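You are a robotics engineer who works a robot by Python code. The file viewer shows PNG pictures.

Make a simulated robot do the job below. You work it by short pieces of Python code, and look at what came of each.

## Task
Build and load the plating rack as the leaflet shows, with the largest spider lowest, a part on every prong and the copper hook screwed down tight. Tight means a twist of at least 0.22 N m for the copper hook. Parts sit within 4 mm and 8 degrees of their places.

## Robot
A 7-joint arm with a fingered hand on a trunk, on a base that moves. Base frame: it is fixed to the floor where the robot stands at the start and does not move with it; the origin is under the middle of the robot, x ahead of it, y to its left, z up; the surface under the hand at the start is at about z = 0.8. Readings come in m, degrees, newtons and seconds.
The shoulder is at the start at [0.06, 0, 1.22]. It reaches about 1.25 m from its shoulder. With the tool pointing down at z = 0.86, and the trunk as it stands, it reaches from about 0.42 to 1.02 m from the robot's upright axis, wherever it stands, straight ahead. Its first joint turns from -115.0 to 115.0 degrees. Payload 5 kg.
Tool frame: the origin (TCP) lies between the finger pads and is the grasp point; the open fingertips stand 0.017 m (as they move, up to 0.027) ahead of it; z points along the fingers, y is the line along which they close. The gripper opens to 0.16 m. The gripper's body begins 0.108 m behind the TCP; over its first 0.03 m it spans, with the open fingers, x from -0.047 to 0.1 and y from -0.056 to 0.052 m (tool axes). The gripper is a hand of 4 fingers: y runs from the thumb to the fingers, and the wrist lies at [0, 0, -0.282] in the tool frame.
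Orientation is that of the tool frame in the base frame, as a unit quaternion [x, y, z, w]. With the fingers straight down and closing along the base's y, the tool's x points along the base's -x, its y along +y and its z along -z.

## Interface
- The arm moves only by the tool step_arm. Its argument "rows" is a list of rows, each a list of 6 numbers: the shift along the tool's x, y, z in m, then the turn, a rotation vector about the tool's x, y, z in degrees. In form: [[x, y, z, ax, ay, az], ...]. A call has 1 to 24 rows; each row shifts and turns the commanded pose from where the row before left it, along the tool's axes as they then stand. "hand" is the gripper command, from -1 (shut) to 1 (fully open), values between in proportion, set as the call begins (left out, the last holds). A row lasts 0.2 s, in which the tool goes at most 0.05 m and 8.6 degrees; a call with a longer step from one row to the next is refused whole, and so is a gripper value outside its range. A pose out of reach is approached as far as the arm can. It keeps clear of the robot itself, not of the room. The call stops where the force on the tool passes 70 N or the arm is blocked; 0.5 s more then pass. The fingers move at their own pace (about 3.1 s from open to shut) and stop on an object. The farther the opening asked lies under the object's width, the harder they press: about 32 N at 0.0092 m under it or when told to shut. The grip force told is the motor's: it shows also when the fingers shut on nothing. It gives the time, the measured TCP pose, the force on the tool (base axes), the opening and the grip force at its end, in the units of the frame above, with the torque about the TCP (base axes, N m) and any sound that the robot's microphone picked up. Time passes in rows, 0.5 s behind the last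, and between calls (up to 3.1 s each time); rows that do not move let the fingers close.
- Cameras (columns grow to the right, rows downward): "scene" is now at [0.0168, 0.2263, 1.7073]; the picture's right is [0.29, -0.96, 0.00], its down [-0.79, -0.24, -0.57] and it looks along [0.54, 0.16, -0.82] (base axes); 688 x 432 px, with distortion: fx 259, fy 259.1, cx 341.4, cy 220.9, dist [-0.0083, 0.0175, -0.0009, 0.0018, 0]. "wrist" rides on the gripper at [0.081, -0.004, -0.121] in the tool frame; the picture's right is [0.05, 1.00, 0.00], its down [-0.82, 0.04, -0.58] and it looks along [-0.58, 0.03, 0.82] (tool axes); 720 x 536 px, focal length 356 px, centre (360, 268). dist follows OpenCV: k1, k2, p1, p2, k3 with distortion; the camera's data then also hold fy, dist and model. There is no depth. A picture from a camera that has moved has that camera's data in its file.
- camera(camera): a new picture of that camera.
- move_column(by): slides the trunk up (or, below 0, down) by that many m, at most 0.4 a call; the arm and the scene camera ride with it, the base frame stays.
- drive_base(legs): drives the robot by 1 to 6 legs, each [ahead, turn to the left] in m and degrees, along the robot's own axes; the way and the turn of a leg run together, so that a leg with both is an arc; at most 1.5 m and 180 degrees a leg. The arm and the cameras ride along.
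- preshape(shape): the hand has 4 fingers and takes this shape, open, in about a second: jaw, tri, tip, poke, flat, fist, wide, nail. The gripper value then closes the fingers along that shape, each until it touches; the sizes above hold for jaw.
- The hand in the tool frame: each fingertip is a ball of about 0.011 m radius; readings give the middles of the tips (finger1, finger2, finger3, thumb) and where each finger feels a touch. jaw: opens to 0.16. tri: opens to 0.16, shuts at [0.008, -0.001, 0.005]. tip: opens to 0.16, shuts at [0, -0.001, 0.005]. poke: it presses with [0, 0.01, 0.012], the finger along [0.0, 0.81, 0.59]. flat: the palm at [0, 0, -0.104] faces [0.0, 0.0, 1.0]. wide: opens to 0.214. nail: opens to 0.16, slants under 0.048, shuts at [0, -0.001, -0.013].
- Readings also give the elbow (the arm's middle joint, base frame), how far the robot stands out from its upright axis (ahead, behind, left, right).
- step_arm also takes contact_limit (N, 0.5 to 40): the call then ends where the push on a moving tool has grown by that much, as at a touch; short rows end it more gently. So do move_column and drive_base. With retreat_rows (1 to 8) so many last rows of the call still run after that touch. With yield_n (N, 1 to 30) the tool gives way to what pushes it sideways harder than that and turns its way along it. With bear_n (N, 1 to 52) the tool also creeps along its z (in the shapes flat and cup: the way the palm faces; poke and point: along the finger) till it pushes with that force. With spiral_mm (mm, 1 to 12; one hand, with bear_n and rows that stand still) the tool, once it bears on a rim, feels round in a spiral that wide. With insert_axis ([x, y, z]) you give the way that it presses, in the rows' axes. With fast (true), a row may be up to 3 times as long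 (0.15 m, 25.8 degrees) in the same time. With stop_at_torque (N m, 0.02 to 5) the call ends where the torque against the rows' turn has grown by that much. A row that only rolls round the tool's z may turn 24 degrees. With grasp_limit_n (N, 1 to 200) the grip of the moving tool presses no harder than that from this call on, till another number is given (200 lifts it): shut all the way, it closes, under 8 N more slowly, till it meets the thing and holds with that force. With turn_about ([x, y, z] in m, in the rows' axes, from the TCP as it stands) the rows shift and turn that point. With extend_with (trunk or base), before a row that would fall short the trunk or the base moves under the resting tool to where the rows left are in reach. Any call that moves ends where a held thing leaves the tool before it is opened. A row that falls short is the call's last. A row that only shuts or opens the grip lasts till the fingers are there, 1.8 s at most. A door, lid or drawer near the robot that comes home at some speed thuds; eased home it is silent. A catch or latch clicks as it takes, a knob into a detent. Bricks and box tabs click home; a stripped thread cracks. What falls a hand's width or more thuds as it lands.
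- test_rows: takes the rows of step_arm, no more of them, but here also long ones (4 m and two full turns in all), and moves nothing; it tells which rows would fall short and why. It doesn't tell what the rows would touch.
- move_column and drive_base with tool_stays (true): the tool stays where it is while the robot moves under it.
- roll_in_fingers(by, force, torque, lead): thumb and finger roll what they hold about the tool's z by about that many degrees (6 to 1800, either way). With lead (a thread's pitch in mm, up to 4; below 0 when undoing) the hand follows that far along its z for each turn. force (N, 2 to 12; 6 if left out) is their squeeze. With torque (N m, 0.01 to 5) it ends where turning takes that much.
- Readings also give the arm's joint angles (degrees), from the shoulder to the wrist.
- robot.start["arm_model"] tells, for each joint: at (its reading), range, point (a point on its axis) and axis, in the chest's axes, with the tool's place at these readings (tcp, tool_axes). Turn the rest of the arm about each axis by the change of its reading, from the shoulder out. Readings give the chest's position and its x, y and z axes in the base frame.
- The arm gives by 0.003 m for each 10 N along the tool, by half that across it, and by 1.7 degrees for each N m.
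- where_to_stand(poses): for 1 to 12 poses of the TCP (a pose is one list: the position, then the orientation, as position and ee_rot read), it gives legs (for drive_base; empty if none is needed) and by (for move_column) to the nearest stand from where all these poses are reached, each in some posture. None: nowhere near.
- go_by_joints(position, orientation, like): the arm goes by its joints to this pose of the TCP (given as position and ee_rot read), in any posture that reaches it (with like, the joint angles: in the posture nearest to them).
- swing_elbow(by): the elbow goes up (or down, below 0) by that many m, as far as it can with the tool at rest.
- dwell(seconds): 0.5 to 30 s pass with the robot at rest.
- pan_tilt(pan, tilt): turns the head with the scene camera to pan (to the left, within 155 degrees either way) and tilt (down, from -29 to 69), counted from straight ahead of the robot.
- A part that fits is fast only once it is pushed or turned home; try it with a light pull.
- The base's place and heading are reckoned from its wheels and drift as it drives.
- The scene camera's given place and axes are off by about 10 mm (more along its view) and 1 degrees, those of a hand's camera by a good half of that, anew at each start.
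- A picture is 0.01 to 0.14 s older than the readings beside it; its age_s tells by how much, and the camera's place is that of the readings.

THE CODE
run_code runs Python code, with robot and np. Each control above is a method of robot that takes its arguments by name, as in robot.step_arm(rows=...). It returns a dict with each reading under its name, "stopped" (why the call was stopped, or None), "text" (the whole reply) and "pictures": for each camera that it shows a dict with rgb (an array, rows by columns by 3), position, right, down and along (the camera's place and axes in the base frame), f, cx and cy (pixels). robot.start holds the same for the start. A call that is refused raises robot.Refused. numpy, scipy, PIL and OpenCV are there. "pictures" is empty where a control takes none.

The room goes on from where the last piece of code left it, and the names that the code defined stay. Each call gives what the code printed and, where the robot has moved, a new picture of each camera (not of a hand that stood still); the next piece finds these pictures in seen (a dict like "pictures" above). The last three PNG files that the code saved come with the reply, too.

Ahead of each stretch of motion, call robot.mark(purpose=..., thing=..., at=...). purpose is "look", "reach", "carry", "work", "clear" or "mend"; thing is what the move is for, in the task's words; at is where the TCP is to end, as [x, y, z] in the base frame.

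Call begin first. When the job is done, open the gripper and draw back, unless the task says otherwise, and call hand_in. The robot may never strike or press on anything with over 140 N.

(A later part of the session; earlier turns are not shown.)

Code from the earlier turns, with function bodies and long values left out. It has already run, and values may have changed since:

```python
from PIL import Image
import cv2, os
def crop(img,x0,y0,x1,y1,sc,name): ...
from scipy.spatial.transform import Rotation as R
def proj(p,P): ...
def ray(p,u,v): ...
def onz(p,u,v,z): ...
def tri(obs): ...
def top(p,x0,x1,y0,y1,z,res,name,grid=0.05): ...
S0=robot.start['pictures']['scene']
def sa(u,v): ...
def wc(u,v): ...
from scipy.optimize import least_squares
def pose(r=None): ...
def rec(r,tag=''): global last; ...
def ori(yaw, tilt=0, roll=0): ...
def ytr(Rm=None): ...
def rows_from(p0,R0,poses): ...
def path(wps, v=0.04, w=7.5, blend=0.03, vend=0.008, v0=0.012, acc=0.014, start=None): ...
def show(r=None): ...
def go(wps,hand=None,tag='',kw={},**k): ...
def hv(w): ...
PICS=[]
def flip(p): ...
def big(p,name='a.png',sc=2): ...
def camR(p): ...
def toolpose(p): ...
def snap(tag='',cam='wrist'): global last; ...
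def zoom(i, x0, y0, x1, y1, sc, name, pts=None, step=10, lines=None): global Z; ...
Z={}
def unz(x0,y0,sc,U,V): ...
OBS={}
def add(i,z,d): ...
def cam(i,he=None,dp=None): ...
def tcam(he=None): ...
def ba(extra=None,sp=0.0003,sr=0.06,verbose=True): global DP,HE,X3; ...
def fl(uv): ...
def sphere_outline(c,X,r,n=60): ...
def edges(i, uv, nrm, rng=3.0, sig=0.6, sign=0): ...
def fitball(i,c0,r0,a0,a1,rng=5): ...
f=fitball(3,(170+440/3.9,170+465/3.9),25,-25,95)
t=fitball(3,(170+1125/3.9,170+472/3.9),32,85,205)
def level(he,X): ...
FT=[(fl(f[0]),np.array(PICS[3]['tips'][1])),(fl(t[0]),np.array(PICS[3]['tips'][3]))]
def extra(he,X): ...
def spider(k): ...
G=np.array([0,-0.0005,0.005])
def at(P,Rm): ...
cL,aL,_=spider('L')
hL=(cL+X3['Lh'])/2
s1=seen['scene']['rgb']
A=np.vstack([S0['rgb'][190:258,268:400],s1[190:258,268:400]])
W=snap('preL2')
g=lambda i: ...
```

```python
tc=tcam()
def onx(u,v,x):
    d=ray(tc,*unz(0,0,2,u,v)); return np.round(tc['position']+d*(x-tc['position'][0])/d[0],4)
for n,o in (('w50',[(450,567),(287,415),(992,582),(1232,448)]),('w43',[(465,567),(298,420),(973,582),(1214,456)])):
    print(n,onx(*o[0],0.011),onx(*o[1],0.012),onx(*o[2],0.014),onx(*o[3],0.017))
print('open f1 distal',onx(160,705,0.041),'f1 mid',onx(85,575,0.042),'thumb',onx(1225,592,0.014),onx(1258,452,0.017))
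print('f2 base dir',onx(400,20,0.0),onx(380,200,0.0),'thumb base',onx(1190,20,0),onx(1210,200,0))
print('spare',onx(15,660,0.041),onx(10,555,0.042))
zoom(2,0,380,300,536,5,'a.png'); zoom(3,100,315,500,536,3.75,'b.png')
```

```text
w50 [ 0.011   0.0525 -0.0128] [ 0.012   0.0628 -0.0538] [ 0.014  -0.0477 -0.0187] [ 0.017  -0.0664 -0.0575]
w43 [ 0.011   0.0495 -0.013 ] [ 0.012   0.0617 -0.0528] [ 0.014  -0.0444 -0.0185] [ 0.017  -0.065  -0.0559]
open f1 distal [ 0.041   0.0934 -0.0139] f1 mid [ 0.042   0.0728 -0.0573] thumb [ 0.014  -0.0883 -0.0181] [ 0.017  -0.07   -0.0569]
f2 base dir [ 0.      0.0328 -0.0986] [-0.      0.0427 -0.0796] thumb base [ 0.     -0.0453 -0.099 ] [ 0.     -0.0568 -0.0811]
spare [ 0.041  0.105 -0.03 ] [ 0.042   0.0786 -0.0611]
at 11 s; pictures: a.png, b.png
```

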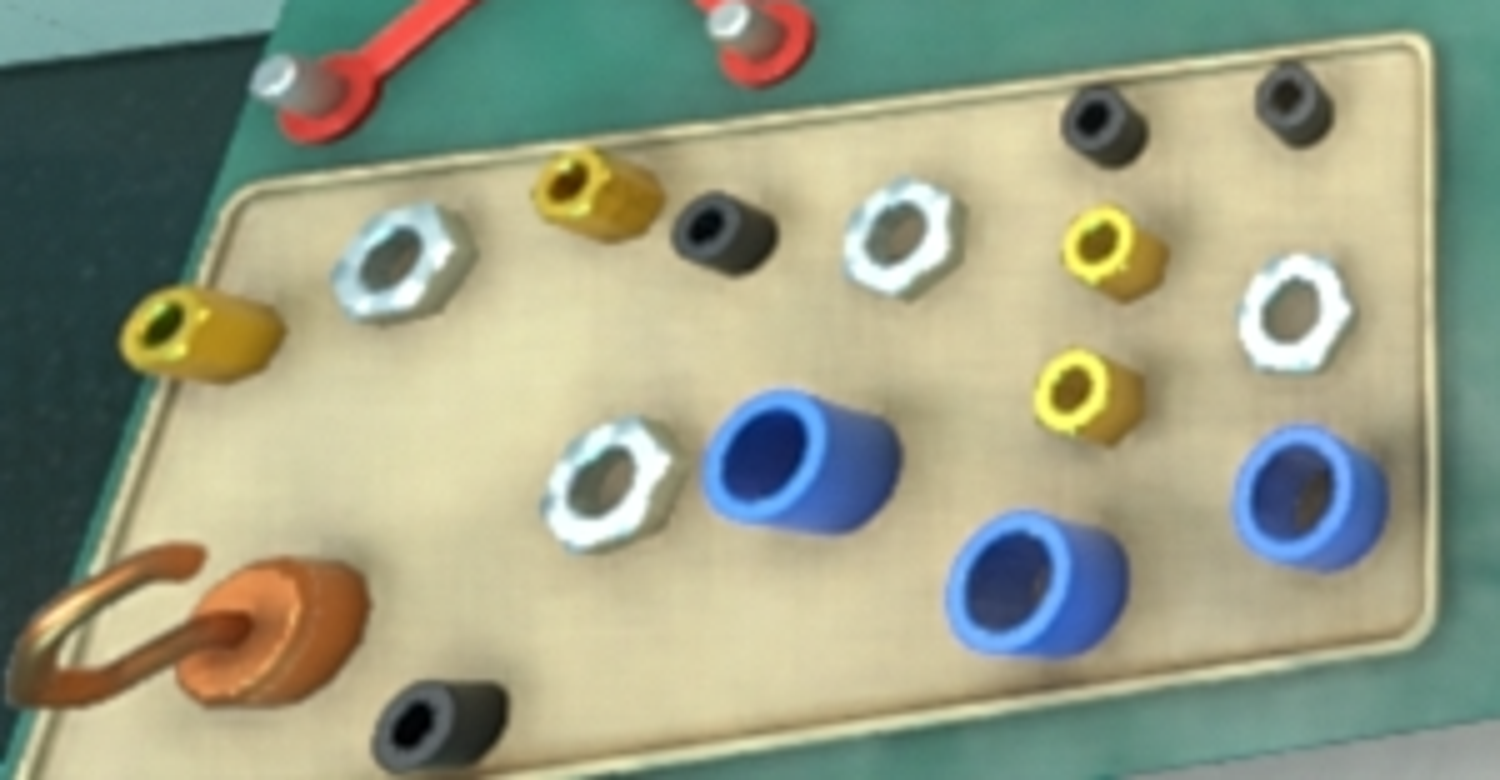

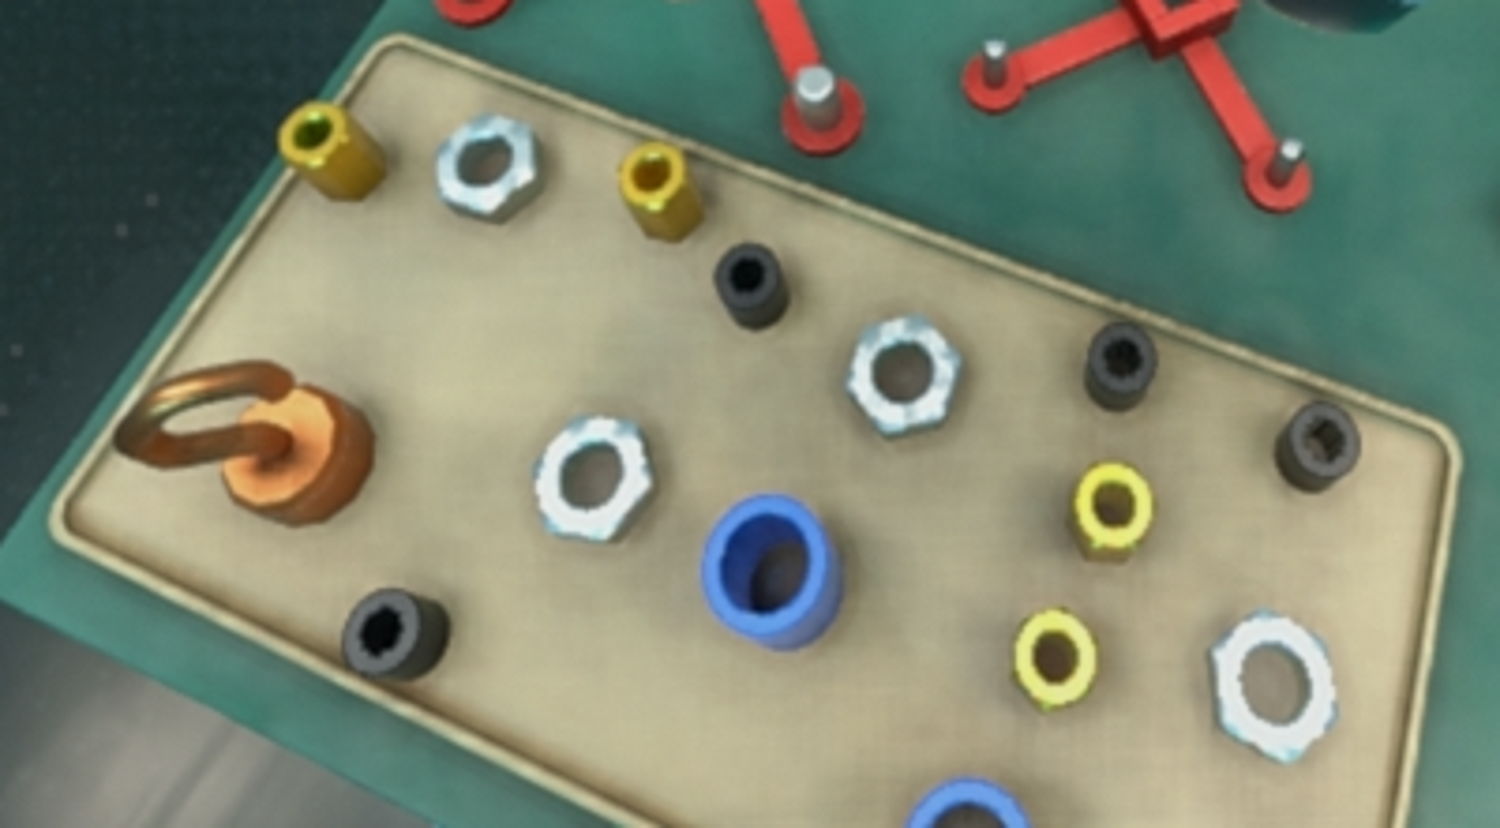

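```python
add(2,(0,380,5),dict(Y4=(164,326),N4=(608,483),B1=(764,458),B2=(1007,582),B3=(1291,495),Y3=(1073,391),K4=(412,726),Hk=(240,630),Htip=(186,562),Y1=(568,182),Y2=(1098,243),K1=(1286,96),K2=(1094,119),K3=(707,228),N1=(392,261),N2=(898,235),N3=(1294,313)))
add(3,(100,315,3.75),dict(Y4=(314,133),N4=(593,477),B1=(765,566),Y3=(1056,657),K4=(381,632),Hk=(276,442),Htip=(277,381),Y1=(651,172),Y2=(1113,505),K1=(1325,437),K2=(1122,356),K3=(746,274),N1=(485,162),N2=(903,372),N3=(1274,684)))
ba(extra,verbose=False)
for n in ['N1','N2','N3','N4','Y1','Y2','Y3','Y4','K1','K2','K3','K4','B1','Hk','Htip']: print(n,np.round(X3[n],4))
for n in ('B2','B3'): X3[n]=onz(cam(2),*OBS[n][2],X3['B1'][2]); print(n,np.round(X3[n],4))
c=cam(3)
def dd(c,z,a,b,zz): return np.linalg.norm(onz(c,*unz(*z,*a),zz)-onz(c,*unz(*z,*b),zz))
z3=(100,315,3.75)
print('blue OD,ID',dd(c,z3,(702,566),(828,566),0.845),dd(c,z3,(720,566),(811,566),0.845))
print('brass',dd(c,z3,(1015,657),(1098,657),0.836),dd(c,z3,(1034,657),(1079,657),0.836))
print('black',dd(c,z3,(1088,356),(1157,356),0.825),dd(c,z3,(1104,356),(1140,356),0.825))
print('nut',dd(c,z3,(533,477),(656,477),0.818),dd(c,z3,(561,477),(625,477),0.818))
print('hook base',dd(c,z3,(222,470),(335,420),0.826))
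z5=(180,325,5); print('L prong',dd(cam(5),z5,(457,115),(549,115),0.82),'M prong',dd(cam(5),(470,335,5),(388,690),(465,715),0.82))
H=X3['Hk']; zs=np.linspace(0.83,0.9,71); print('hook top',zs[np.argmin([np.linalg.norm(proj(cam(3),[H[0],H[1],z])[0]-unz(*z3,120,420)) for z in zs])])
for n,q in dict(fl=(390,25),fr=(1468,430),nl=(42,528)).items(): print('tray',n,onz(c,*unz(*z3,*q),0.806))
print('tray nr',onz(cam(2),*unz(0,380,5,1440,640),0.806))
print('leaflet',onz(cam(3),*unz(0,0,2,549,438),0.802),onz(cam(3),*unz(0,0,2,1255,638),0.802),onz(cam(2),*unz(0,0,2,737,511),0.802))
```

```text
HE mm [ 0.83  1.01 -5.35] deg [-0.66 -0.45  0.23] sd [0.45 0.37 0.62] [0.06 0.09 0.08] cost 56.16731520281111 324
 dp 0 [-0.01  0.06  0.03] [0.052 0.008 0.017]
 dp 2 [-0.02  0.14  0.09] [ 0.    -0.015  0.042]
 dp 3 [-0.1  -0.24 -0.1 ] [-0.045 -0.012  0.085]
 dp 5 [-0.   -0.11  0.15] [ 0.011 -0.002 -0.06 ]
 dp 7 [ 0.14  0.14 -0.17] [-0.01   0.061 -0.068]
N1 [0.5232 0.6035 0.819 ]
N2 [0.5431 0.4847 0.819 ]
N3 [0.5375 0.3851 0.8193]
N4 [0.4856 0.5288 0.8182]
Y1 [0.5428 0.5595 0.834 ]
Y2 [0.5443 0.4294 0.8359]
Y3 [0.5146 0.4247 0.8342]
Y4 [0.5027 0.6345 0.8361]
K1 [0.5839 0.3982 0.8266]
K2 [0.5732 0.444  0.8263]
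K3 [0.5385 0.5276 0.8255]
K4 [0.4398 0.5409 0.8284]
B1 [0.4937 0.4801 0.8479]
Hk [0.4503 0.5913 0.8225]
Htip [0.4621 0.5822 0.8586]
B2 [0.4783 0.4204 0.8479]
B3 [0.5    0.367  0.8479]
blue OD,ID 0.025134427926457925 0.018152523605235858
brass 0.01641476009034113 0.008899568302963517
black 0.01588302385518008 0.008286852817085386
nut 0.02773894390344351 0.014433559971350242
hook base 0.02441510488053113
L prong 0.012709062690556674 M prong 0.006423682509727344
hook top 0.882
tray fl [0.53743451 0.66317542 0.806     ]
tray fr [0.61057247 0.3694524  0.806     ]
tray nl [0.40545449 0.62929303 0.806     ]
tray nr [0.47941197 0.33792196 0.806     ]
leaflet [0.69310896 0.70623176 0.802     ] [0.79827746 0.29259941 0.802     ] [0.83949692 0.28671399 0.802     ]
at 11 s; pictures: none, as the robot has not moved
```

```python
ZT=0.802; ZF=0.806
def chain(pts,n=6):
    o=[]
    for a,b in zip(pts[:-1],pts[1:]): o+=[np.array(a)*(1-t)+np.array(b)*t for t in np.linspace(0,1,n)]
    return o
def boxpts(lo,hi,s=0.008):
    g=[np.linspace(l,h,max(2,int((h-l)/s)+1)) for l,h in zip(lo,hi)]; P=np.stack(np.meshgrid(*g,indexing='ij'),-1).reshape(-1,3)
    m=((np.isclose(P,lo))|(np.isclose(P,hi))).any(1); return np.c_[P[m],np.zeros(m.sum())]
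BODY=np.r_[boxpts([-0.05,-0.057,-0.17],[0.05,0.057,-0.104]),boxpts([0.05,-0.025,-0.148],[0.101,0.02,-0.106]),np.array(chain([(0,0,-0.19,0.05),(0,0,-0.3,0.06)]))]
def handpts(w):
    f2=chain([(0,w/2+0.010,0.0063,0.011),(0,w/2+0.0275,-0.013,0.0125),(0,0.0628+(w-0.05)*0.15,-0.054,0.014),(0,0.037,-0.108,0.014)],8)
    th=chain([(0,-w/2-0.0127,0.004,0.013),(0,-w/2-0.0225,-0.0186,0.015),(0,-0.0664-(w-0.05)*0.15,-0.057,0.017),(0,-0.04,-0.11,0.018)],8)
    sp=sum([chain([(x,0.124,-0.013,0.012),(x,0.105,-0.03,0.0135),(x,0.0786,-0.061,0.015),(x,0.037,-0.108,0.015)],8) for x in (0.03,-0.03)],[])
    P=np.r_[np.array(f2),np.array(th),np.array(sp),BODY]; nm=['f2']*len(f2)+['th']*len(th)+['spare']*len(sp)+['body']*len(BODY)
    return P,nm
OB={}
for n in X3:
    if n[0]=='N' and n[1].isdigit(): OB[n]=[(*X3[n][:2],0.014,ZF,0.819)]
    if n[0]=='Y' and n[1].isdigit(): OB[n]=[(*X3[n][:2],0.0087,ZF,0.836)]
    if n[0]=='K' and n[1].isdigit(): OB[n]=[(*X3[n][:2],0.008,ZF,0.827)]
    if n[0]=='B' and n[1].isdigit(): OB[n]=[(*X3[n][:2],0.0126,ZF,0.848)]
OB['hook']=[(*X3['Hk'][:2],0.013,ZF,0.824),(*X3['Hk'][:2],0.02,0.824,0.884)]
def spider_ob(c,ang,rad,z0,pr):
    o=[(c[0],c[1],0.0135,z0,z0+0.016)]
    for k in range(4):
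        d=np.array([np.cos(np.radians(ang+90*k)),np.sin(np.radians(ang+90*k))])
        o.append((*(c[:2]+d*rad),pr,z0,z0+0.0245)); o.append((*(c[:2]+d*rad),pr+0.0055,z0,z0+0.004))
        o+=[(*(c[:2]+d*s),0.005,z0,z0+0.004) for s in np.arange(0.017,rad,0.008)]
    return o
hL=np.mean([X3[n] for n in ('Lcl','Lcf','Lcr','Lcn')],0)
SP={'L':(hL,59.0,0.078,0.006),'M':(spider('M')[0],59.2,0.056,0.0032),'S':(spider('S')[0],60.6,0.036,0.0032)}
for k,(c,a,rad,pr) in SP.items(): OB['sp'+k]=spider_ob(c,a,rad,ZT,pr)
POST=X3['stud'].copy()
OB['post']=[(POST[0],POST[1],0.0085,ZT,1.001),(POST[0],POST[1],0.0045,ZT,1.015),(POST[0],POST[1],0.026,ZT,0.83),(POST[0],POST[1],0.085,ZT,0.813)]
nT=np.array([np.cos(np.radians(14.2)),np.sin(np.radians(14.2)),0]); uT=np.array([-nT[1],nT[0],0])
def board(P,o,ulen,back,h):
    d=nT*back+np.array([0,0,h]); Ld=np.linalg.norm(d); d=d/Ld; Q=P-o
    a=np.clip(Q@uT,min(0,ulen),max(0,ulen)); b=np.clip(Q@d,0,Ld)
    return np.linalg.norm(Q-np.outer(a,uT)-np.outer(b,d),axis=1)
def clear(p,Rm,w,skip=(),extra=None):
    H,nm=handpts(w)
    if extra is not None: H=np.r_[H,extra]; nm=nm+['held']*len(extra)
    P=Rm.apply(H[:,:3])+p; r=H[:,3]; out={}
    low=P[:,2]-r<1.03
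    for n,cs in OB.items():
        if n in skip: continue
        C=np.array(cs); dr=np.linalg.norm(P[:,None,:2]-C[None,:,:2],axis=2)-C[:,2]; dz=np.maximum(P[:,None,2]-C[:,4],C[:,3]-P[:,None,2])
        d=(np.hypot(np.maximum(dr,0),np.maximum(dz,0))+np.minimum(np.maximum(dr,dz),0)).min(1)-r
        out[n]=(d.min(),nm[d.argmin()])
    d=board(P,np.array([0.7983,0.2926,ZT]),0.43,0.155,0.26)-r; out['leaflet']=(d.min(),nm[d.argmin()])
    d=board(P,np.array([0.8395,0.2867,ZT]),-0.37,0.115,0.165)-r; out['sign']=(d.min(),nm[d.argmin()])
    if 'table' not in skip:
        d=P[:,2]-r-ZF; out['table']=(d.min(),nm[d.argmin()])
    return out
def poses_of(rows,start=None):
    p,Rm=start or pose(); o=[]
    for r in rows:
        for k in range(3): p=p+Rm.apply(np.array(r[:3])/3) if False else p
        p1=p+Rm.apply(r[:3]); R1=Rm*R.from_rotvec(r[3:],degrees=True)
        for t in (1/3,2/3,1): o.append((p+(p1-p)*t,Rm*R.from_rotvec(np.array(r[3:])*t,degrees=True)))
        p,Rm=p1,R1
    return o
def check(rows,w,skip=(),extra=None,start=None,lim=0.02,say=True):
    best={}
    ps=poses_of(rows,start)
    for j,(p,Rm) in enumerate(ps):
        for n,(d,part) in clear(p,Rm,w,skip,extra).items():
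            if n not in best or d<best[n][0]: best[n]=(d,part,j//3)
    if say: print('rows',len(rows),'end',np.round(ps[-1][0],4),ytr(ps[-1][1]),'clear mm:',[(n,round(d*1e3,1),part,j) for n,(d,part,j) in sorted(best.items(),key=lambda x:x[1][0]) if d<lim])
    return min(d for d,_,_ in best.values())
print({n:(round(d*1e3,1),pp) for n,(d,pp) in clear(*pose(),0.044).items() if d<0.03})
print(hL)
wps=[at([hL[0],hL[1],0.875],ori(100,30)),at([hL[0],hL[1],0.875],ori(18,30)),at([hL[0],hL[1],0.83],ori(14,30))]
check(path(wps),0.044)
print({n:(round(d*1e3,1),pp) for n,(d,pp) in clear(*at([hL[0],hL[1],0.8145],ori(14,30)),0.044).items() if d<0.03})
print({n:(round(d*1e3,1),pp) for n,(d,pp) in clear(*at([hL[0],hL[1],0.8145],ori(104,30)),0.044).items() if d<0.03})
for tl,ro in ((10,0),(0,0),(20,5),(30,10),(30,-10)): print(tl,ro,{n:(round(d*1e3,1),pp) for n,(d,pp) in clear(*at([hL[0],hL[1],0.8145],ori(104,tl,ro)),0.044).items() if d<0.03})
print(robot.test_rows(rows=path(wps))['text'])
```

```text
{'K3': (np.float64(13.5), 'spare'), 'Y1': (np.float64(6.0), 'spare'), 'N4': (np.float64(15.7), 'spare'), 'hook': (np.float64(17.3), 'spare'), 'spL': (np.float64(15.9), 'th'), 'table': (np.float64(21.0), 'th')}
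[0.62615363 0.61127652 0.81768591]
rows 15 end [0.6236 0.6112 0.8343] [14. 30. -0.] clear mm: [('hook', np.float64(7.5), 'body', 14), ('Y1', np.float64(8.9), 'spare', 0), ('spL', np.float64(10.9), 'f2', 14), ('table', np.float64(11.9), 'th', 14), ('K3', np.float64(17.1), 'spare', 0), ('N4', np.float64(19.0), 'spare', 0)]
{'hook': (np.float64(0.1), 'body'), 'spL': (np.float64(7.7), 'th'), 'spM': (np.float64(29.6), 'th'), 'table': (np.float64(-3.6), 'th')}
{'K3': (np.float64(-4.5), 'spare'), 'Y1': (np.float64(-4.7), 'spare'), 'N1': (np.float64(15.5), 'spare'), 'Y4': (np.float64(17.7), 'spare'), 'N4': (np.float64(7.7), 'spare'), 'hook': (np.float64(19.4), 'spare'), 'spL': (np.float64(7.7), 'th'), 'table': (np.float64(-3.6), 'th')}
10 0 {'K3': (np.float64(8.4), 'spare'), 'Y1': (np.float64(-4.5), 'spare'), 'N1': (np.float64(9.2), 'spare'), 'Y4': (np.float64(7.0), 'spare'), 'N4': (np.float64(10.0), 'spare'), 'hook': (np.float64(19.1), 'spare'), 'spL': (np.float64(7.7), 'th'), 'table': (np.float64(-3.8), 'f2')}
0 0 {'K3': (np.float64(14.5), 'spare'), 'Y1': (np.float64(-0.7), 'spare'), 'N1': (np.float64(6.1), 'spare'), 'Y4': (np.float64(1.7), 'spare'), 'N4': (np.float64(13.5), 'spare'), 'hook': (np.float64(19.5), 'spare'), 'spL': (np.float64(7.7), 'th'), 'table': (np.float64(-3.8), 'f2')}
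20 5 {'K3': (np.float64(4.3), 'spare'), 'Y1': (np.float64(-2.0), 'spare'), 'N1': (np.float64(21.5), 'spare'), 'Y4': (np.float64(18.8), 'spare'), 'N4': (np.float64(12.2), 'spare'), 'hook': (np.float64(21.3), 'spare'), 'spL': (np.float64(6.8), 'th'), 'table': (np.float64(-6.4), 'th')}
30 10 {'K3': (np.float64(-0.4), 'spare'), 'Y1': (np.float64(2.4), 'spare'), 'N4': (np.float64(15.1), 'spare'), 'hook': (np.float64(26.5), 'spare'), 'spL': (np.float64(4.7), 'th'), 'leaflet': (np.float64(23.5), 'th'), 'table': (np.float64(-8.8), 'th')}
30 -10 {'K3': (np.float64(-4.1), 'spare'), 'Y1': (np.float64(-9.0), 'spare'), 'N1': (np.float64(1.3), 'spare'), 'Y4': (np.float64(6.4), 'spare'), 'N4': (np.float64(13.6), 'spare'), 'hook': (np.float64(18.0), 'spare'), 'spL': (np.float64(4.2), 'f2'), 'table': (np.float64(-21.9), 'spare')}
every row is in reach
fingertips at the last pose, as now bent (base frame): [[0.564, 0.721, 0.828], [0.62, 0.642, 0.827], [0.615, 0.733, 0.858], [0.635, 0.577, 0.829]]
at 11 s; pictures: scene, wrist
```

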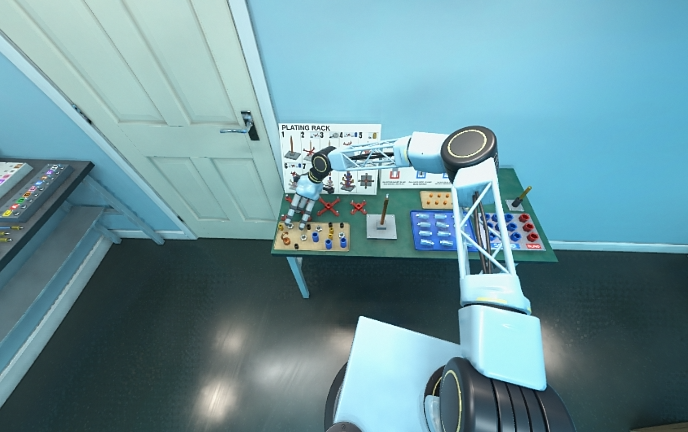

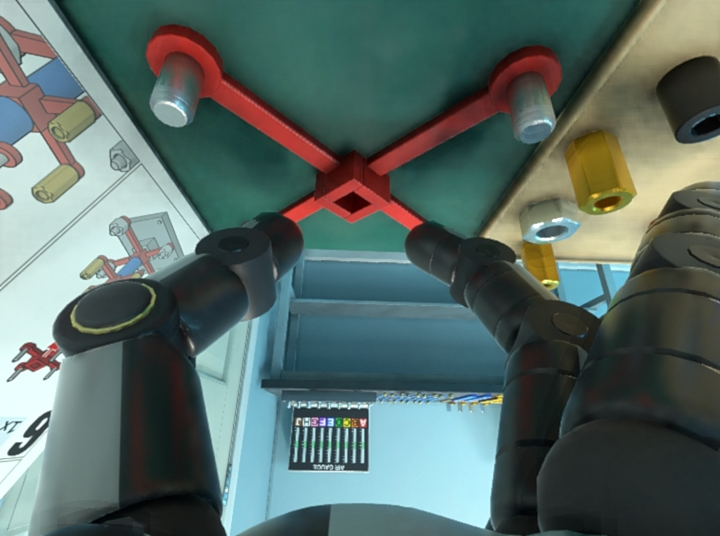

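```python
print({n:(round(d*1e3,1),pp) for n,(d,pp) in clear(*at([hL[0],hL[1],0.8145],ori(14,25)),0.044).items() if d<0.03})
wps=[at([hL[0],hL[1],0.872],ori(100,28)),at([hL[0],hL[1],0.872],ori(20,25)),at([hL[0],hL[1],0.832],ori(14,25))]
m=check(path(wps),0.044)
if m>0.007:
    robot.mark(purpose='mend',thing='largest spider',at=[float(v) for v in wps[-1][0]])
    r=go(wps,tag='preL3')
    W=snap('preL3'); big(W)
```

```text
{'hook': (np.float64(10.7), 'body'), 'spL': (np.float64(7.7), 'th'), 'table': (np.float64(-3.7), 'f2')}
rows 15 end [0.624  0.6113 0.8365] [14. 25.  0.] clear mm: [('Y1', np.float64(8.9), 'spare', 0), ('spL', np.float64(11.9), 'f2', 14), ('table', np.float64(13.8), 'f2', 14), ('hook', np.float64(15.9), 'spare', 4), ('K3', np.float64(17.2), 'spare', 0), ('N4', np.float64(19.0), 'spare', 0)]
t 14.5 p [0.6255, 0.6091, 0.8344] ytr [13.74 25.32 -0.38] F [0.0, 0.1, -0.5] T [0.02, 0.02, 0.01] w 0.0433 gf 0.0 stop None
    fingertips: [[0.0301, 0.1215, -0.012], [0.0009, 0.0317, 0.0061], [-0.03, 0.1215, -0.0132], [-0.0001, -0.0345, 0.004]]
    joint angles: [-51.6, 57.7, 1.2, 88.9, -52.7, 21.1, -3.8]
    joints allow a turn about the tool's z of: [270.0, -180.0]
pic 8 preL3 [0.6259 0.6102 0.8348] [13.82 25.4  -0.46]
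at 14 s; pictures: scene, wrist, a.png
```

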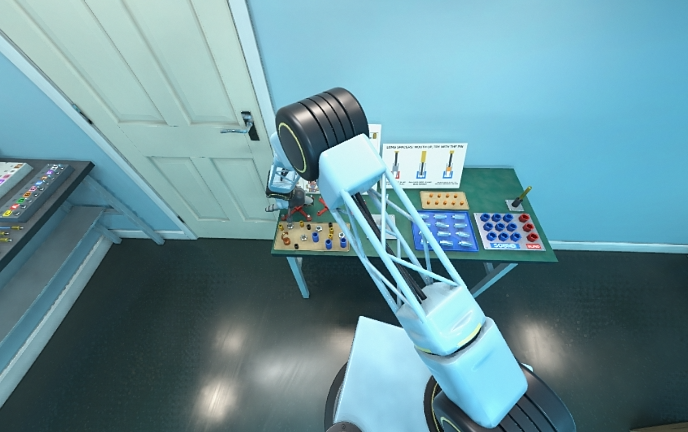

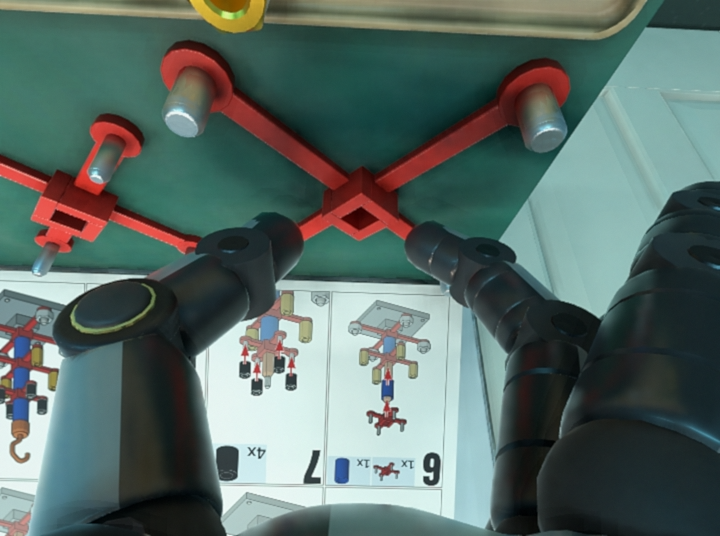

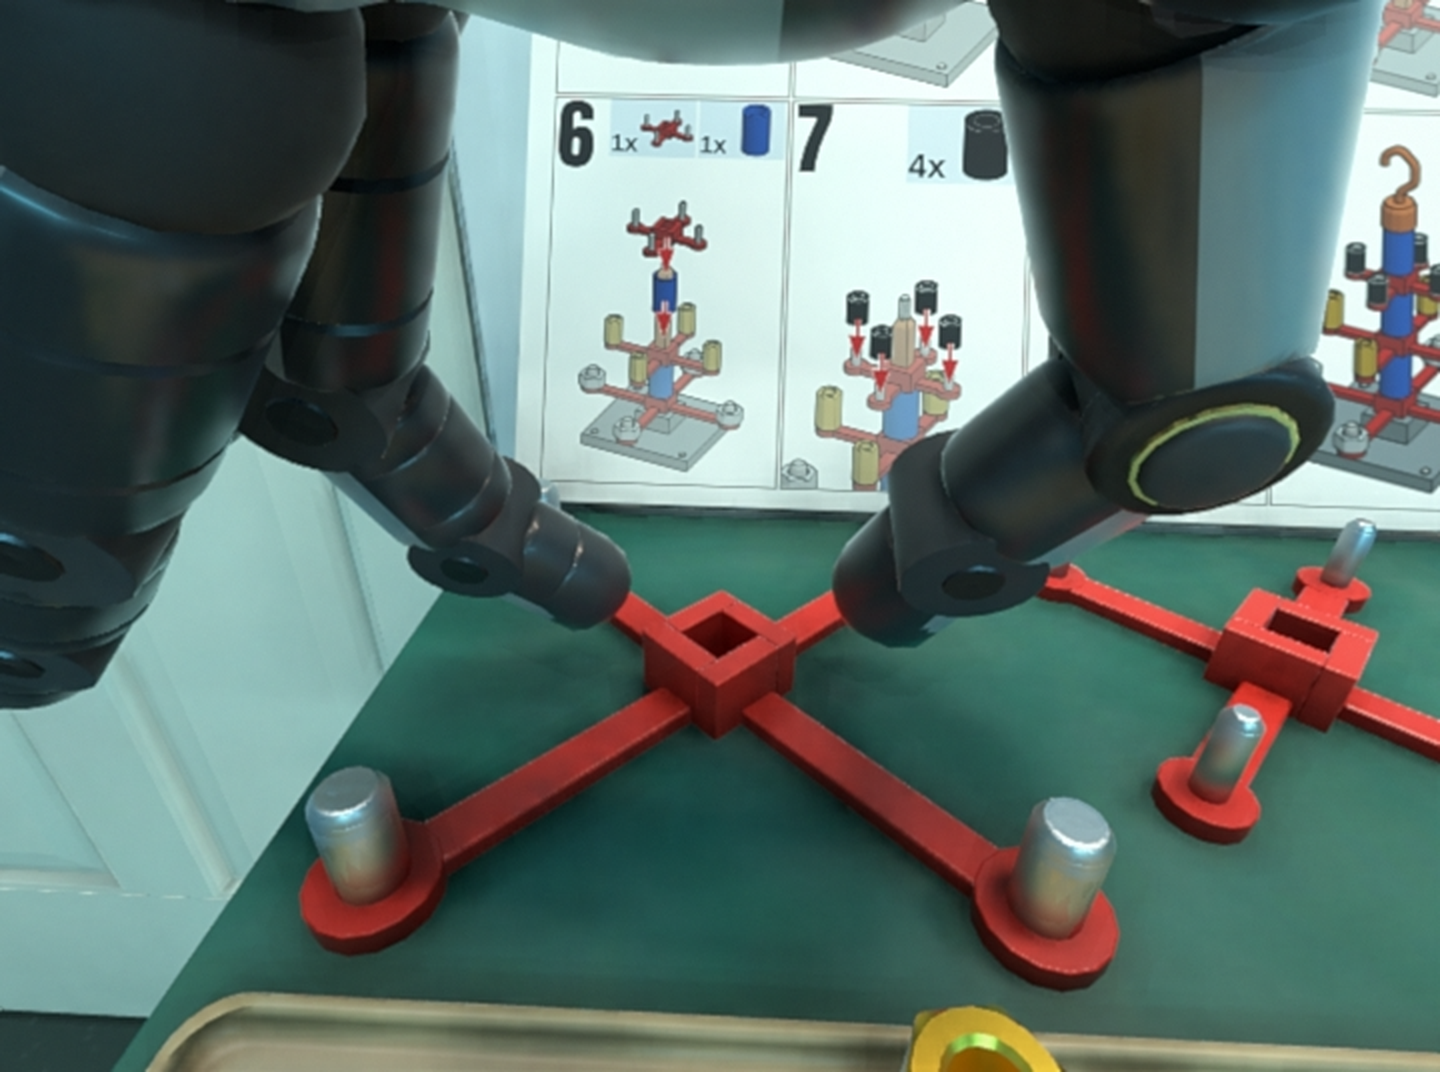

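```python
def ngon(n,r,a0=0,c=(0,0)): a=np.radians(a0)+np.arange(n)*2*np.pi/n; return np.c_[c[0]+r*np.cos(a),c[1]+r*np.sin(a)]
def rect(x0,x1,y0,y1): return np.array([[x0,y0],[x1,y0],[x1,y1],[x0,y1]],float)
def Pz(poly,z0,z1,e='tbv'): return dict(k='p',poly=poly,z0=z0,z1=z1,e=e)
def Cz(c,r,z0,z1,e='tbv'): return dict(k='c',c=np.array(c,float),r=r,poly=ngon(24,r,0,c),z0=z0,z1=z1,e=e)
def Ring(c,r,z): return dict(k='r',poly=ngon(24,r,0,c),z=z)
def Loop(poly,z): return dict(k='r',poly=poly,z=z)
def m_spider(rad,pr):
    h=0.01235; m=[Pz(rect(-h,h,-h,h),0,0.016),Loop(rect(-.0064,.0064,-.0064,.0064),0.016)]
    for k in range(4):
        M=R.from_euler('z',90*k,degrees=True).as_matrix()[:2,:2]; c=M@[rad,0]
        m+=[Pz(rect(h,rad-pr,-0.005,0.005)@M.T,0,0.004,'t'),Cz(c,pr+0.0055,0,0.004,'t'),Cz(c,pr,0.004,0.021,'v'),Cz(c,pr*0.76,0.021,0.0245,'t')]
    return m
def samples(model,C,ds=0.0012):
    P=[];T=[]
    def seg(a,b,trim=0.0):
        L=np.linalg.norm(b-a); n=max(1,int(L/ds))
        for t in (np.arange(n)+.5)/n: P.append(a+(b-a)*t); T.append((b-a)/L)
    def loop(poly,z):
        for a,b in zip(poly,np.roll(poly,-1,0)): seg(np.r_[a,z],np.r_[b,z])
    for s in model:
        if s['k']=='r': loop(s['poly'],s['z']); continue
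        if 't' in s['e']: loop(s['poly'],s['z1'])
        if 'b' in s['e']: loop(s['poly'],s['z0'])
        if 'v' in s['e']:
            if s['k']=='p': V=s['poly']
            else:
                d=C[:2]-s['c']; L=np.linalg.norm(d); V=[]
                if L>s['r']: a=np.arctan2(d[1],d[0]); b=np.arccos(s['r']/L); V=[s['c']+s['r']*np.array([np.cos(a+q),np.sin(a+q)]) for q in (b,-b)]
            for v in V: seg(np.r_[v,s['z0']],np.r_[v,s['z1']])
    P=np.array(P);T=np.array(T); vis=np.ones(len(P),bool); D=P-C
    for s in model:
        if s['k']=='r': continue
        po=s['poly']; e=np.roll(po,-1,0)-po; n=np.c_[e[:,1],-e[:,0]]; n/=np.linalg.norm(n,axis=1)[:,None]
        N=np.r_[np.c_[n,np.zeros(len(n))],[[0,0,1],[0,0,-1]]]; d=np.r_[(n*po).sum(1),s['z1'],-s['z0']]-0.00012
        num=d-N@C; den=D@N.T; t=num/np.where(abs(den)<1e-12,1e-12,den)
        t0=np.where(den<0,t,-1e9).max(1); t1=np.where(den>=0,t,1e9).min(1); vis&=~((t0<t1)&(t0<1)&(t1>0))
    return P[vis],T[vis]
def handocc(i,Pw,w,grow=0.0012):
    d=PICS[i]; Rt=R.from_quat(d['q']); P=Rt.inv().apply(Pw-d['pos']); C=tcam()['position']
    H,nm=handpts(w); H=H[[n!='body' for n in nm]]; D=P-C; L=np.linalg.norm(D,axis=1); U=D/L[:,None]
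    V=H[:,:3]-C; s=U@V.T; d2=(V*V).sum(1)[None]-s*s; rr=(H[:,3]+grow)**2
    return ((d2<rr)&(s-np.sqrt(np.maximum(rr-d2,0))<L[:,None])).any(1)
def fit(ids,model,t,Rm,free='xya',ws=None,rngs=(6,4,2.5,2.5),prior=None,thr=14,occ=None,say=True):
    # pose (t,Rm) of the model in the base frame; free: x y z, a (yaw), r (two tilts)
    ids=[ids] if np.isscalar(ids) else ids; t=np.array(t,float); t0=t.copy(); R0=Rm
    idx=[k for k,ch in enumerate('xyzrra') if ch in free]
    for rg in rngs:
        data=[]
        for i in ids:
            c=cam(i); P,T=samples(model,Rm.inv().apply(c['position']-t)); Pw=Rm.apply(P)+t
            uv=proj(c,Pw); tg=proj(c,Pw+Rm.apply(T)*1e-4)-uv; tg/=np.linalg.norm(tg,axis=1)[:,None]; n=np.c_[-tg[:,1],tg[:,0]]
            ok=(uv[:,0]>4)&(uv[:,0]<715)&(uv[:,1]>4)&(uv[:,1]<531)&~handocc(i,Pw,PICS[i].get('w',0.05) if ws is None else ws)&((Pw-c['position'])@c['along']>0.02)
            if occ is not None: ok&=occ(Pw,uv)
            if ok.sum()==0: continue
            e,st=edges(i,uv[ok],n[ok],rg+0.7); g=st>thr
            data.append((c,P[ok][g],n[ok][g],e[g],np.minimum(1,st[g]/45)))
        def app(x):
            v=np.zeros(6); v[idx]=x; return t+v[:3],R.from_rotvec(v[3:])*Rm
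        def res(x):
            a,b=app(x); o=[((proj(c,b.apply(P)+a)-e)*n).sum(1)*w for c,P,n,e,w in data if len(P)]
            if prior is not None: o.append((np.r_[a-t0,(b*R0.inv()).as_rotvec()]/prior)[idx])
            return np.concatenate(o)
        s=least_squares(res,np.zeros(len(idx)),loss='cauchy',f_scale=max(0.5,rg/4),x_scale=[1e-3 if k<3 else 0.03 for k in idx]); t,Rm=app(s.x)
    if say: print('fit',np.round(t,4),'ypr',np.round(Rm.as_euler('ZYX',degrees=True),1),'n',len(s.fun),'med',np.round(np.median(abs(s.fun)),2))
    return t,Rm
def overlay(i,items,name,margin=25,size=1300,box=None):
    c=cam(i); U=[]
    for model,t,Rm in items:
        P,T=samples(model,Rm.inv().apply(c['position']-t),0.0008); Pw=Rm.apply(P)+t; U.append(fl(proj(c,Pw[(Pw-c['position'])@c['along']>0.02])))
    U=np.concatenate(U); U=U[(U[:,0]>0)&(U[:,0]<719)&(U[:,1]>0)&(U[:,1]<535)]
    x0,y0=np.maximum(U.min(0)-margin,0).astype(int); x1,y1=np.minimum(U.max(0)+margin,[720,536]).astype(int)
    if box: x0,y0,x1,y1=box
    sc=min(size/(x1-x0),0.75*size/(y1-y0),9); im=zoom(i,x0,y0,x1,y1,sc,None)
    for u,v in U: cv2.circle(im,(int(((u-x0+.5)*sc-.5)*16),int(((v-y0+.5)*sc-.5)*16)),18,(0,255,255),-1,cv2.LINE_AA,4)
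    Image.fromarray(im).save(name); Z[name]=(x0,y0,sc); print(name,'view',x0,y0,round(sc,3))
def Rz(a): return R.from_euler('z',a,degrees=True)
mL=m_spider(0.078,0.0058); mM=m_spider(0.056,0.003); mS=m_spider(0.036,0.003)
for i in (3,5,7,8): tL,RL=fit(i,mL,[hL[0],hL[1],ZT],Rz(59),'xyza',ws=0.044 if i>5 else 0.05)
overlay(8,[(mL,tL,RL)],'a.png')
```

```text
fit [0.6262 0.6115 0.8034] ypr [59.  0.  0.] n 538 med 0.25
fit [0.626  0.6114 0.8026] ypr [59.1  0.   0. ] n 785 med 0.24
fit [0.6261 0.6112 0.8024] ypr [58.9  0.   0. ] n 587 med 0.28
fit [0.626  0.6115 0.8011] ypr [59.1  0.   0. ] n 559 med 0.32
a.png view 124 214 2.826
at 14 s; pictures: a.png
```

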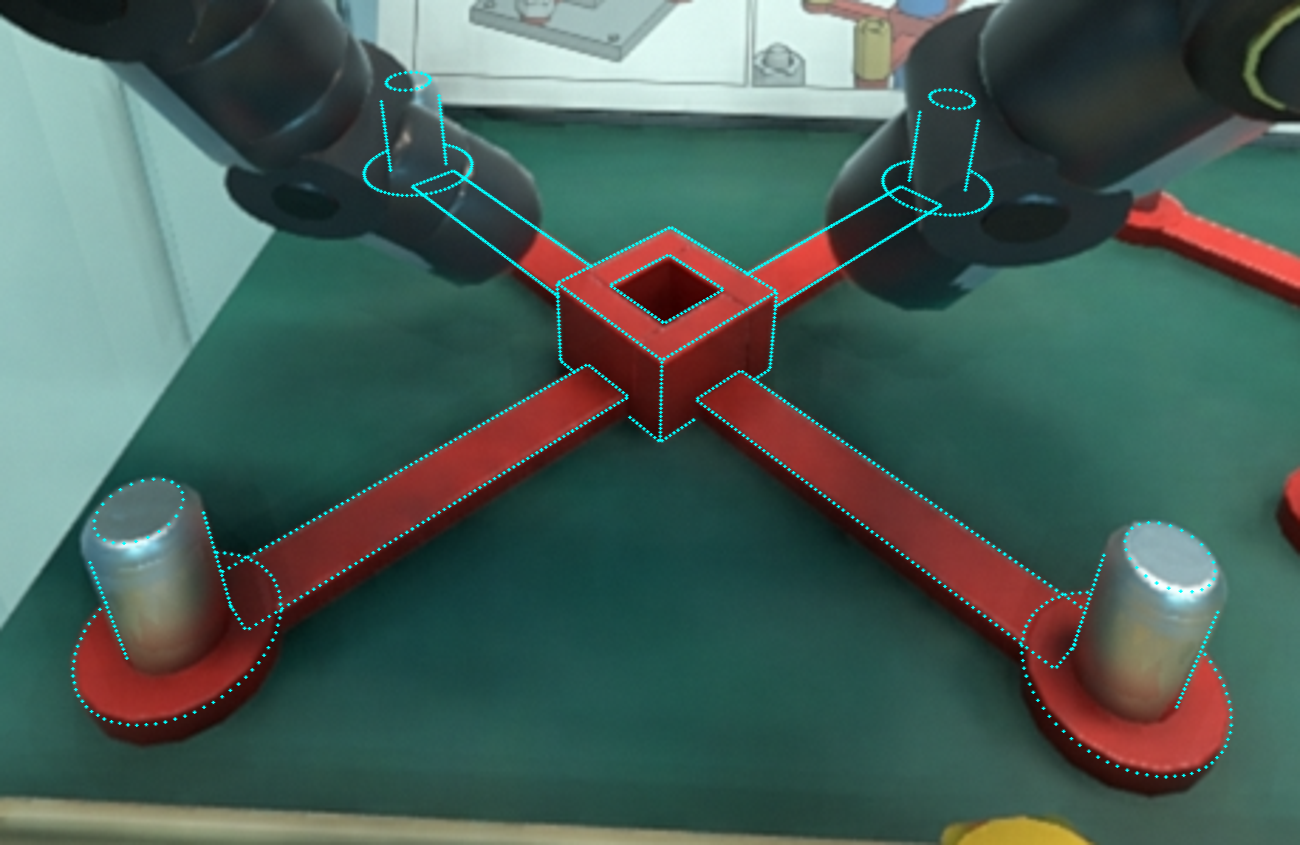

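```python
wps=[at([tL[0],tL[1],tL[2]+0.0132],ori(14,25))]
robot.mark(purpose='reach',thing='largest spider',at=[float(v) for v in wps[-1][0]])
check(path(wps,v=0.006,vend=0.003,v0=0.006),0.044,skip=('table',))
r=go(wps,v=0.006,vend=0.003,v0=0.006,kw=dict(contact_limit=4),tag='downL')
W=snap('downL'); i=len(PICS)-1
t_,R_=fit(i,mL,tL,RL,'xyza',ws=0.044)
def intool(i,t,Rm=None):
    d=PICS[i]; Rt=R.from_quat(d['q']); return Rt.inv().apply(t-d['pos']),(Rt.inv()*Rm if Rm is not None else None)
print('hub (12 mm up) in tool',np.round(intool(i,t_+[0,0,0.012])[0],4))
overlay(i,[(mL,t_,R_)],'a.png')
```

```text
rows 4 end [0.6239 0.6114 0.8189] [14. 25.  0.] clear mm: [('spL', np.float64(7.5), 'th', 3), ('hook', np.float64(10.6), 'body', 3)]
t 16.0 p [0.6238, 0.6115, 0.8201] ytr [14.13 24.79 -0.05] F [0.7, -0.3, 1.1] T [-0.02, 0.0, 0.0] w 0.044 gf 0.2 stop stopped in row 4: the force on the tool changed by as much as was asked; the commanded pose now lies on the row's line, as far along as the tool got
    fingertips: [[0.0301, 0.1215, -0.012], [0.0009, 0.0317, 0.0061], [-0.03, 0.1215, -0.0132], [-0.0005, -0.0347, 0.0039]]
    touch: [-, -, -, [0.0089, -0.0395, 0.0195]]
    joint angles: [-51.6, 58.9, 1.2, 88.5, -52.8, 20.2, -3.9]
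    joints allow a turn about the tool's z of: [270.0, -180.0]
    stopped in row 4: the force on the tool changed by as much as was asked; the commanded pose now lies on the row's line, as far along as the tool got
pic 9 downL [0.6229 0.6118 0.8219] [14.15 24.89  0.07]
fit [0.6252 0.6114 0.8025] ypr [59.  0.  0.] n 615 med 0.36
hub (12 mm up) in tool [ 0.0012 -0.0009  0.0076]
a.png view 122 189 2.714
at 16 s; pictures: scene, wrist, a.png
```

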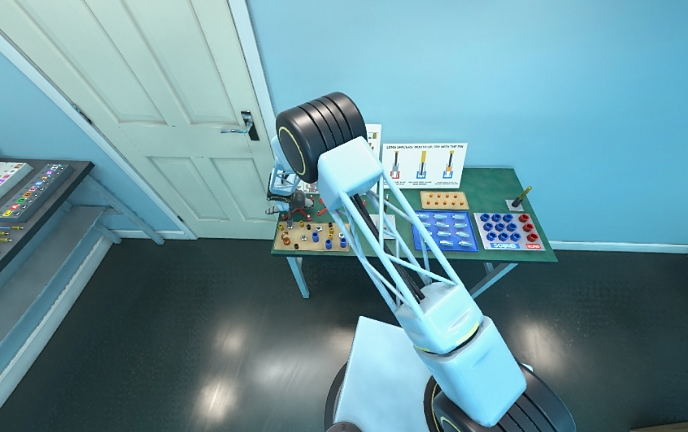

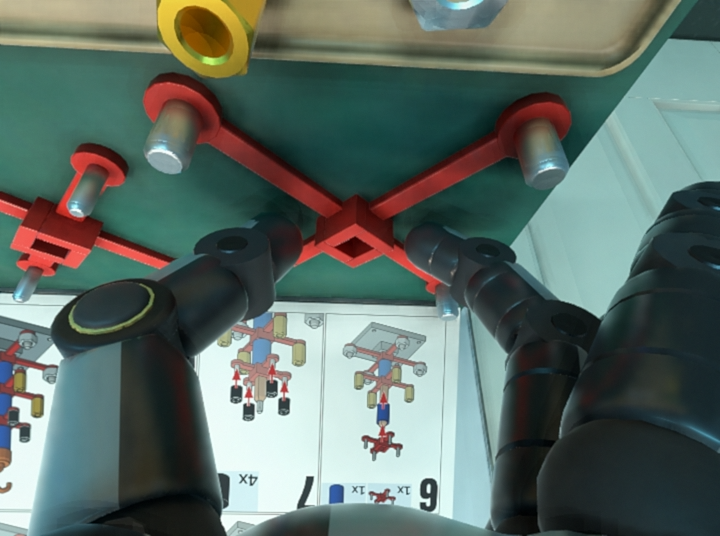

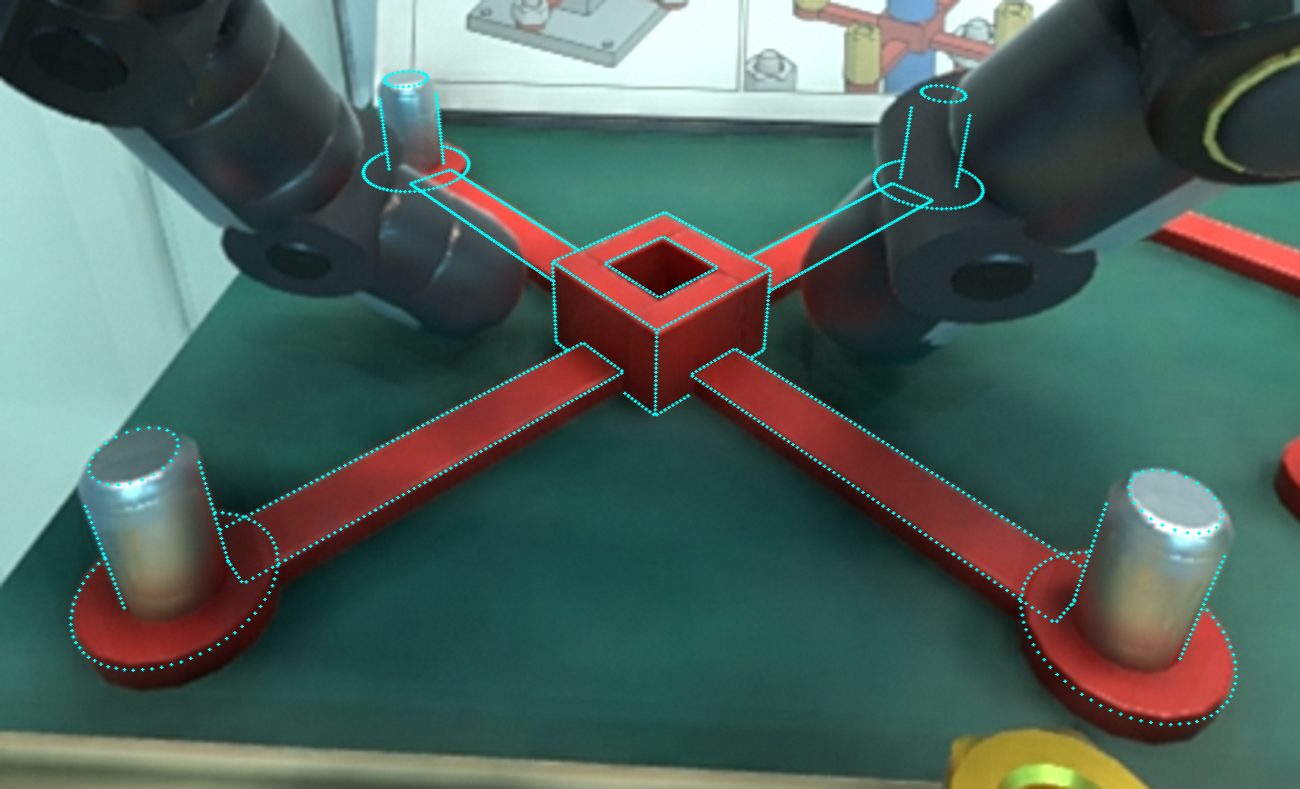

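```python
def rowW(d,Rm=None):
    Rm=Rm or pose()[1]; return [float(v) for v in np.r_[Rm.inv().apply(d),0,0,0]]
Z6=[0.0]*6
r=rec(robot.step_arm(rows=[Z6,Z6],hand=-1,grasp_limit_n=7),'gripL'); show()
W=snap('gripL'); i=len(PICS)-1
t_,R_=fit(i,mL,t_,R_,'xyzar',ws=0.035)
print('hub (15 mm up) in tool',np.round(intool(i,t_+R_.apply([0,0,0.015]))[0],4))
overlay(i,[(mL,t_,R_)],'a.png')
```

```text
t 17.7 p [0.6239, 0.6113, 0.8202] ytr [14.25 24.79 -0.07] F [1.0, -0.1, 2.1] T [-0.04, -0.03, -0.05] w 0.0312 gf 3.1 stop None
    mean force: [-0.03, -0.27, 1.34]
    fingertips: [[0.0294, 0.111, -0.0023], [0.0003, 0.0258, 0.0061], [-0.0307, 0.111, -0.0025], [0.0003, -0.0287, 0.0036]]
    touch: [-, [-0.0016, 0.0173, 0.0068], -, [0.0014, -0.0223, 0.0093]]
    joint angles: [-51.6, 58.9, 1.2, 88.5, -52.8, 20.2, -3.9]
    joints allow a turn about the tool's z of: [270.0, -180.0]
pic 10 gripL [0.6229 0.6116 0.822 ] [14.17 24.91  0.04]
fit [0.6253 0.6107 0.8023] ypr [59.3  0.1  0.4] n 531 med 0.3
hub (15 mm up) in tool [ 0.     -0.0015  0.0053]
a.png view 124 190 2.708
at 18 s; pictures: scene, wrist, a.png
```

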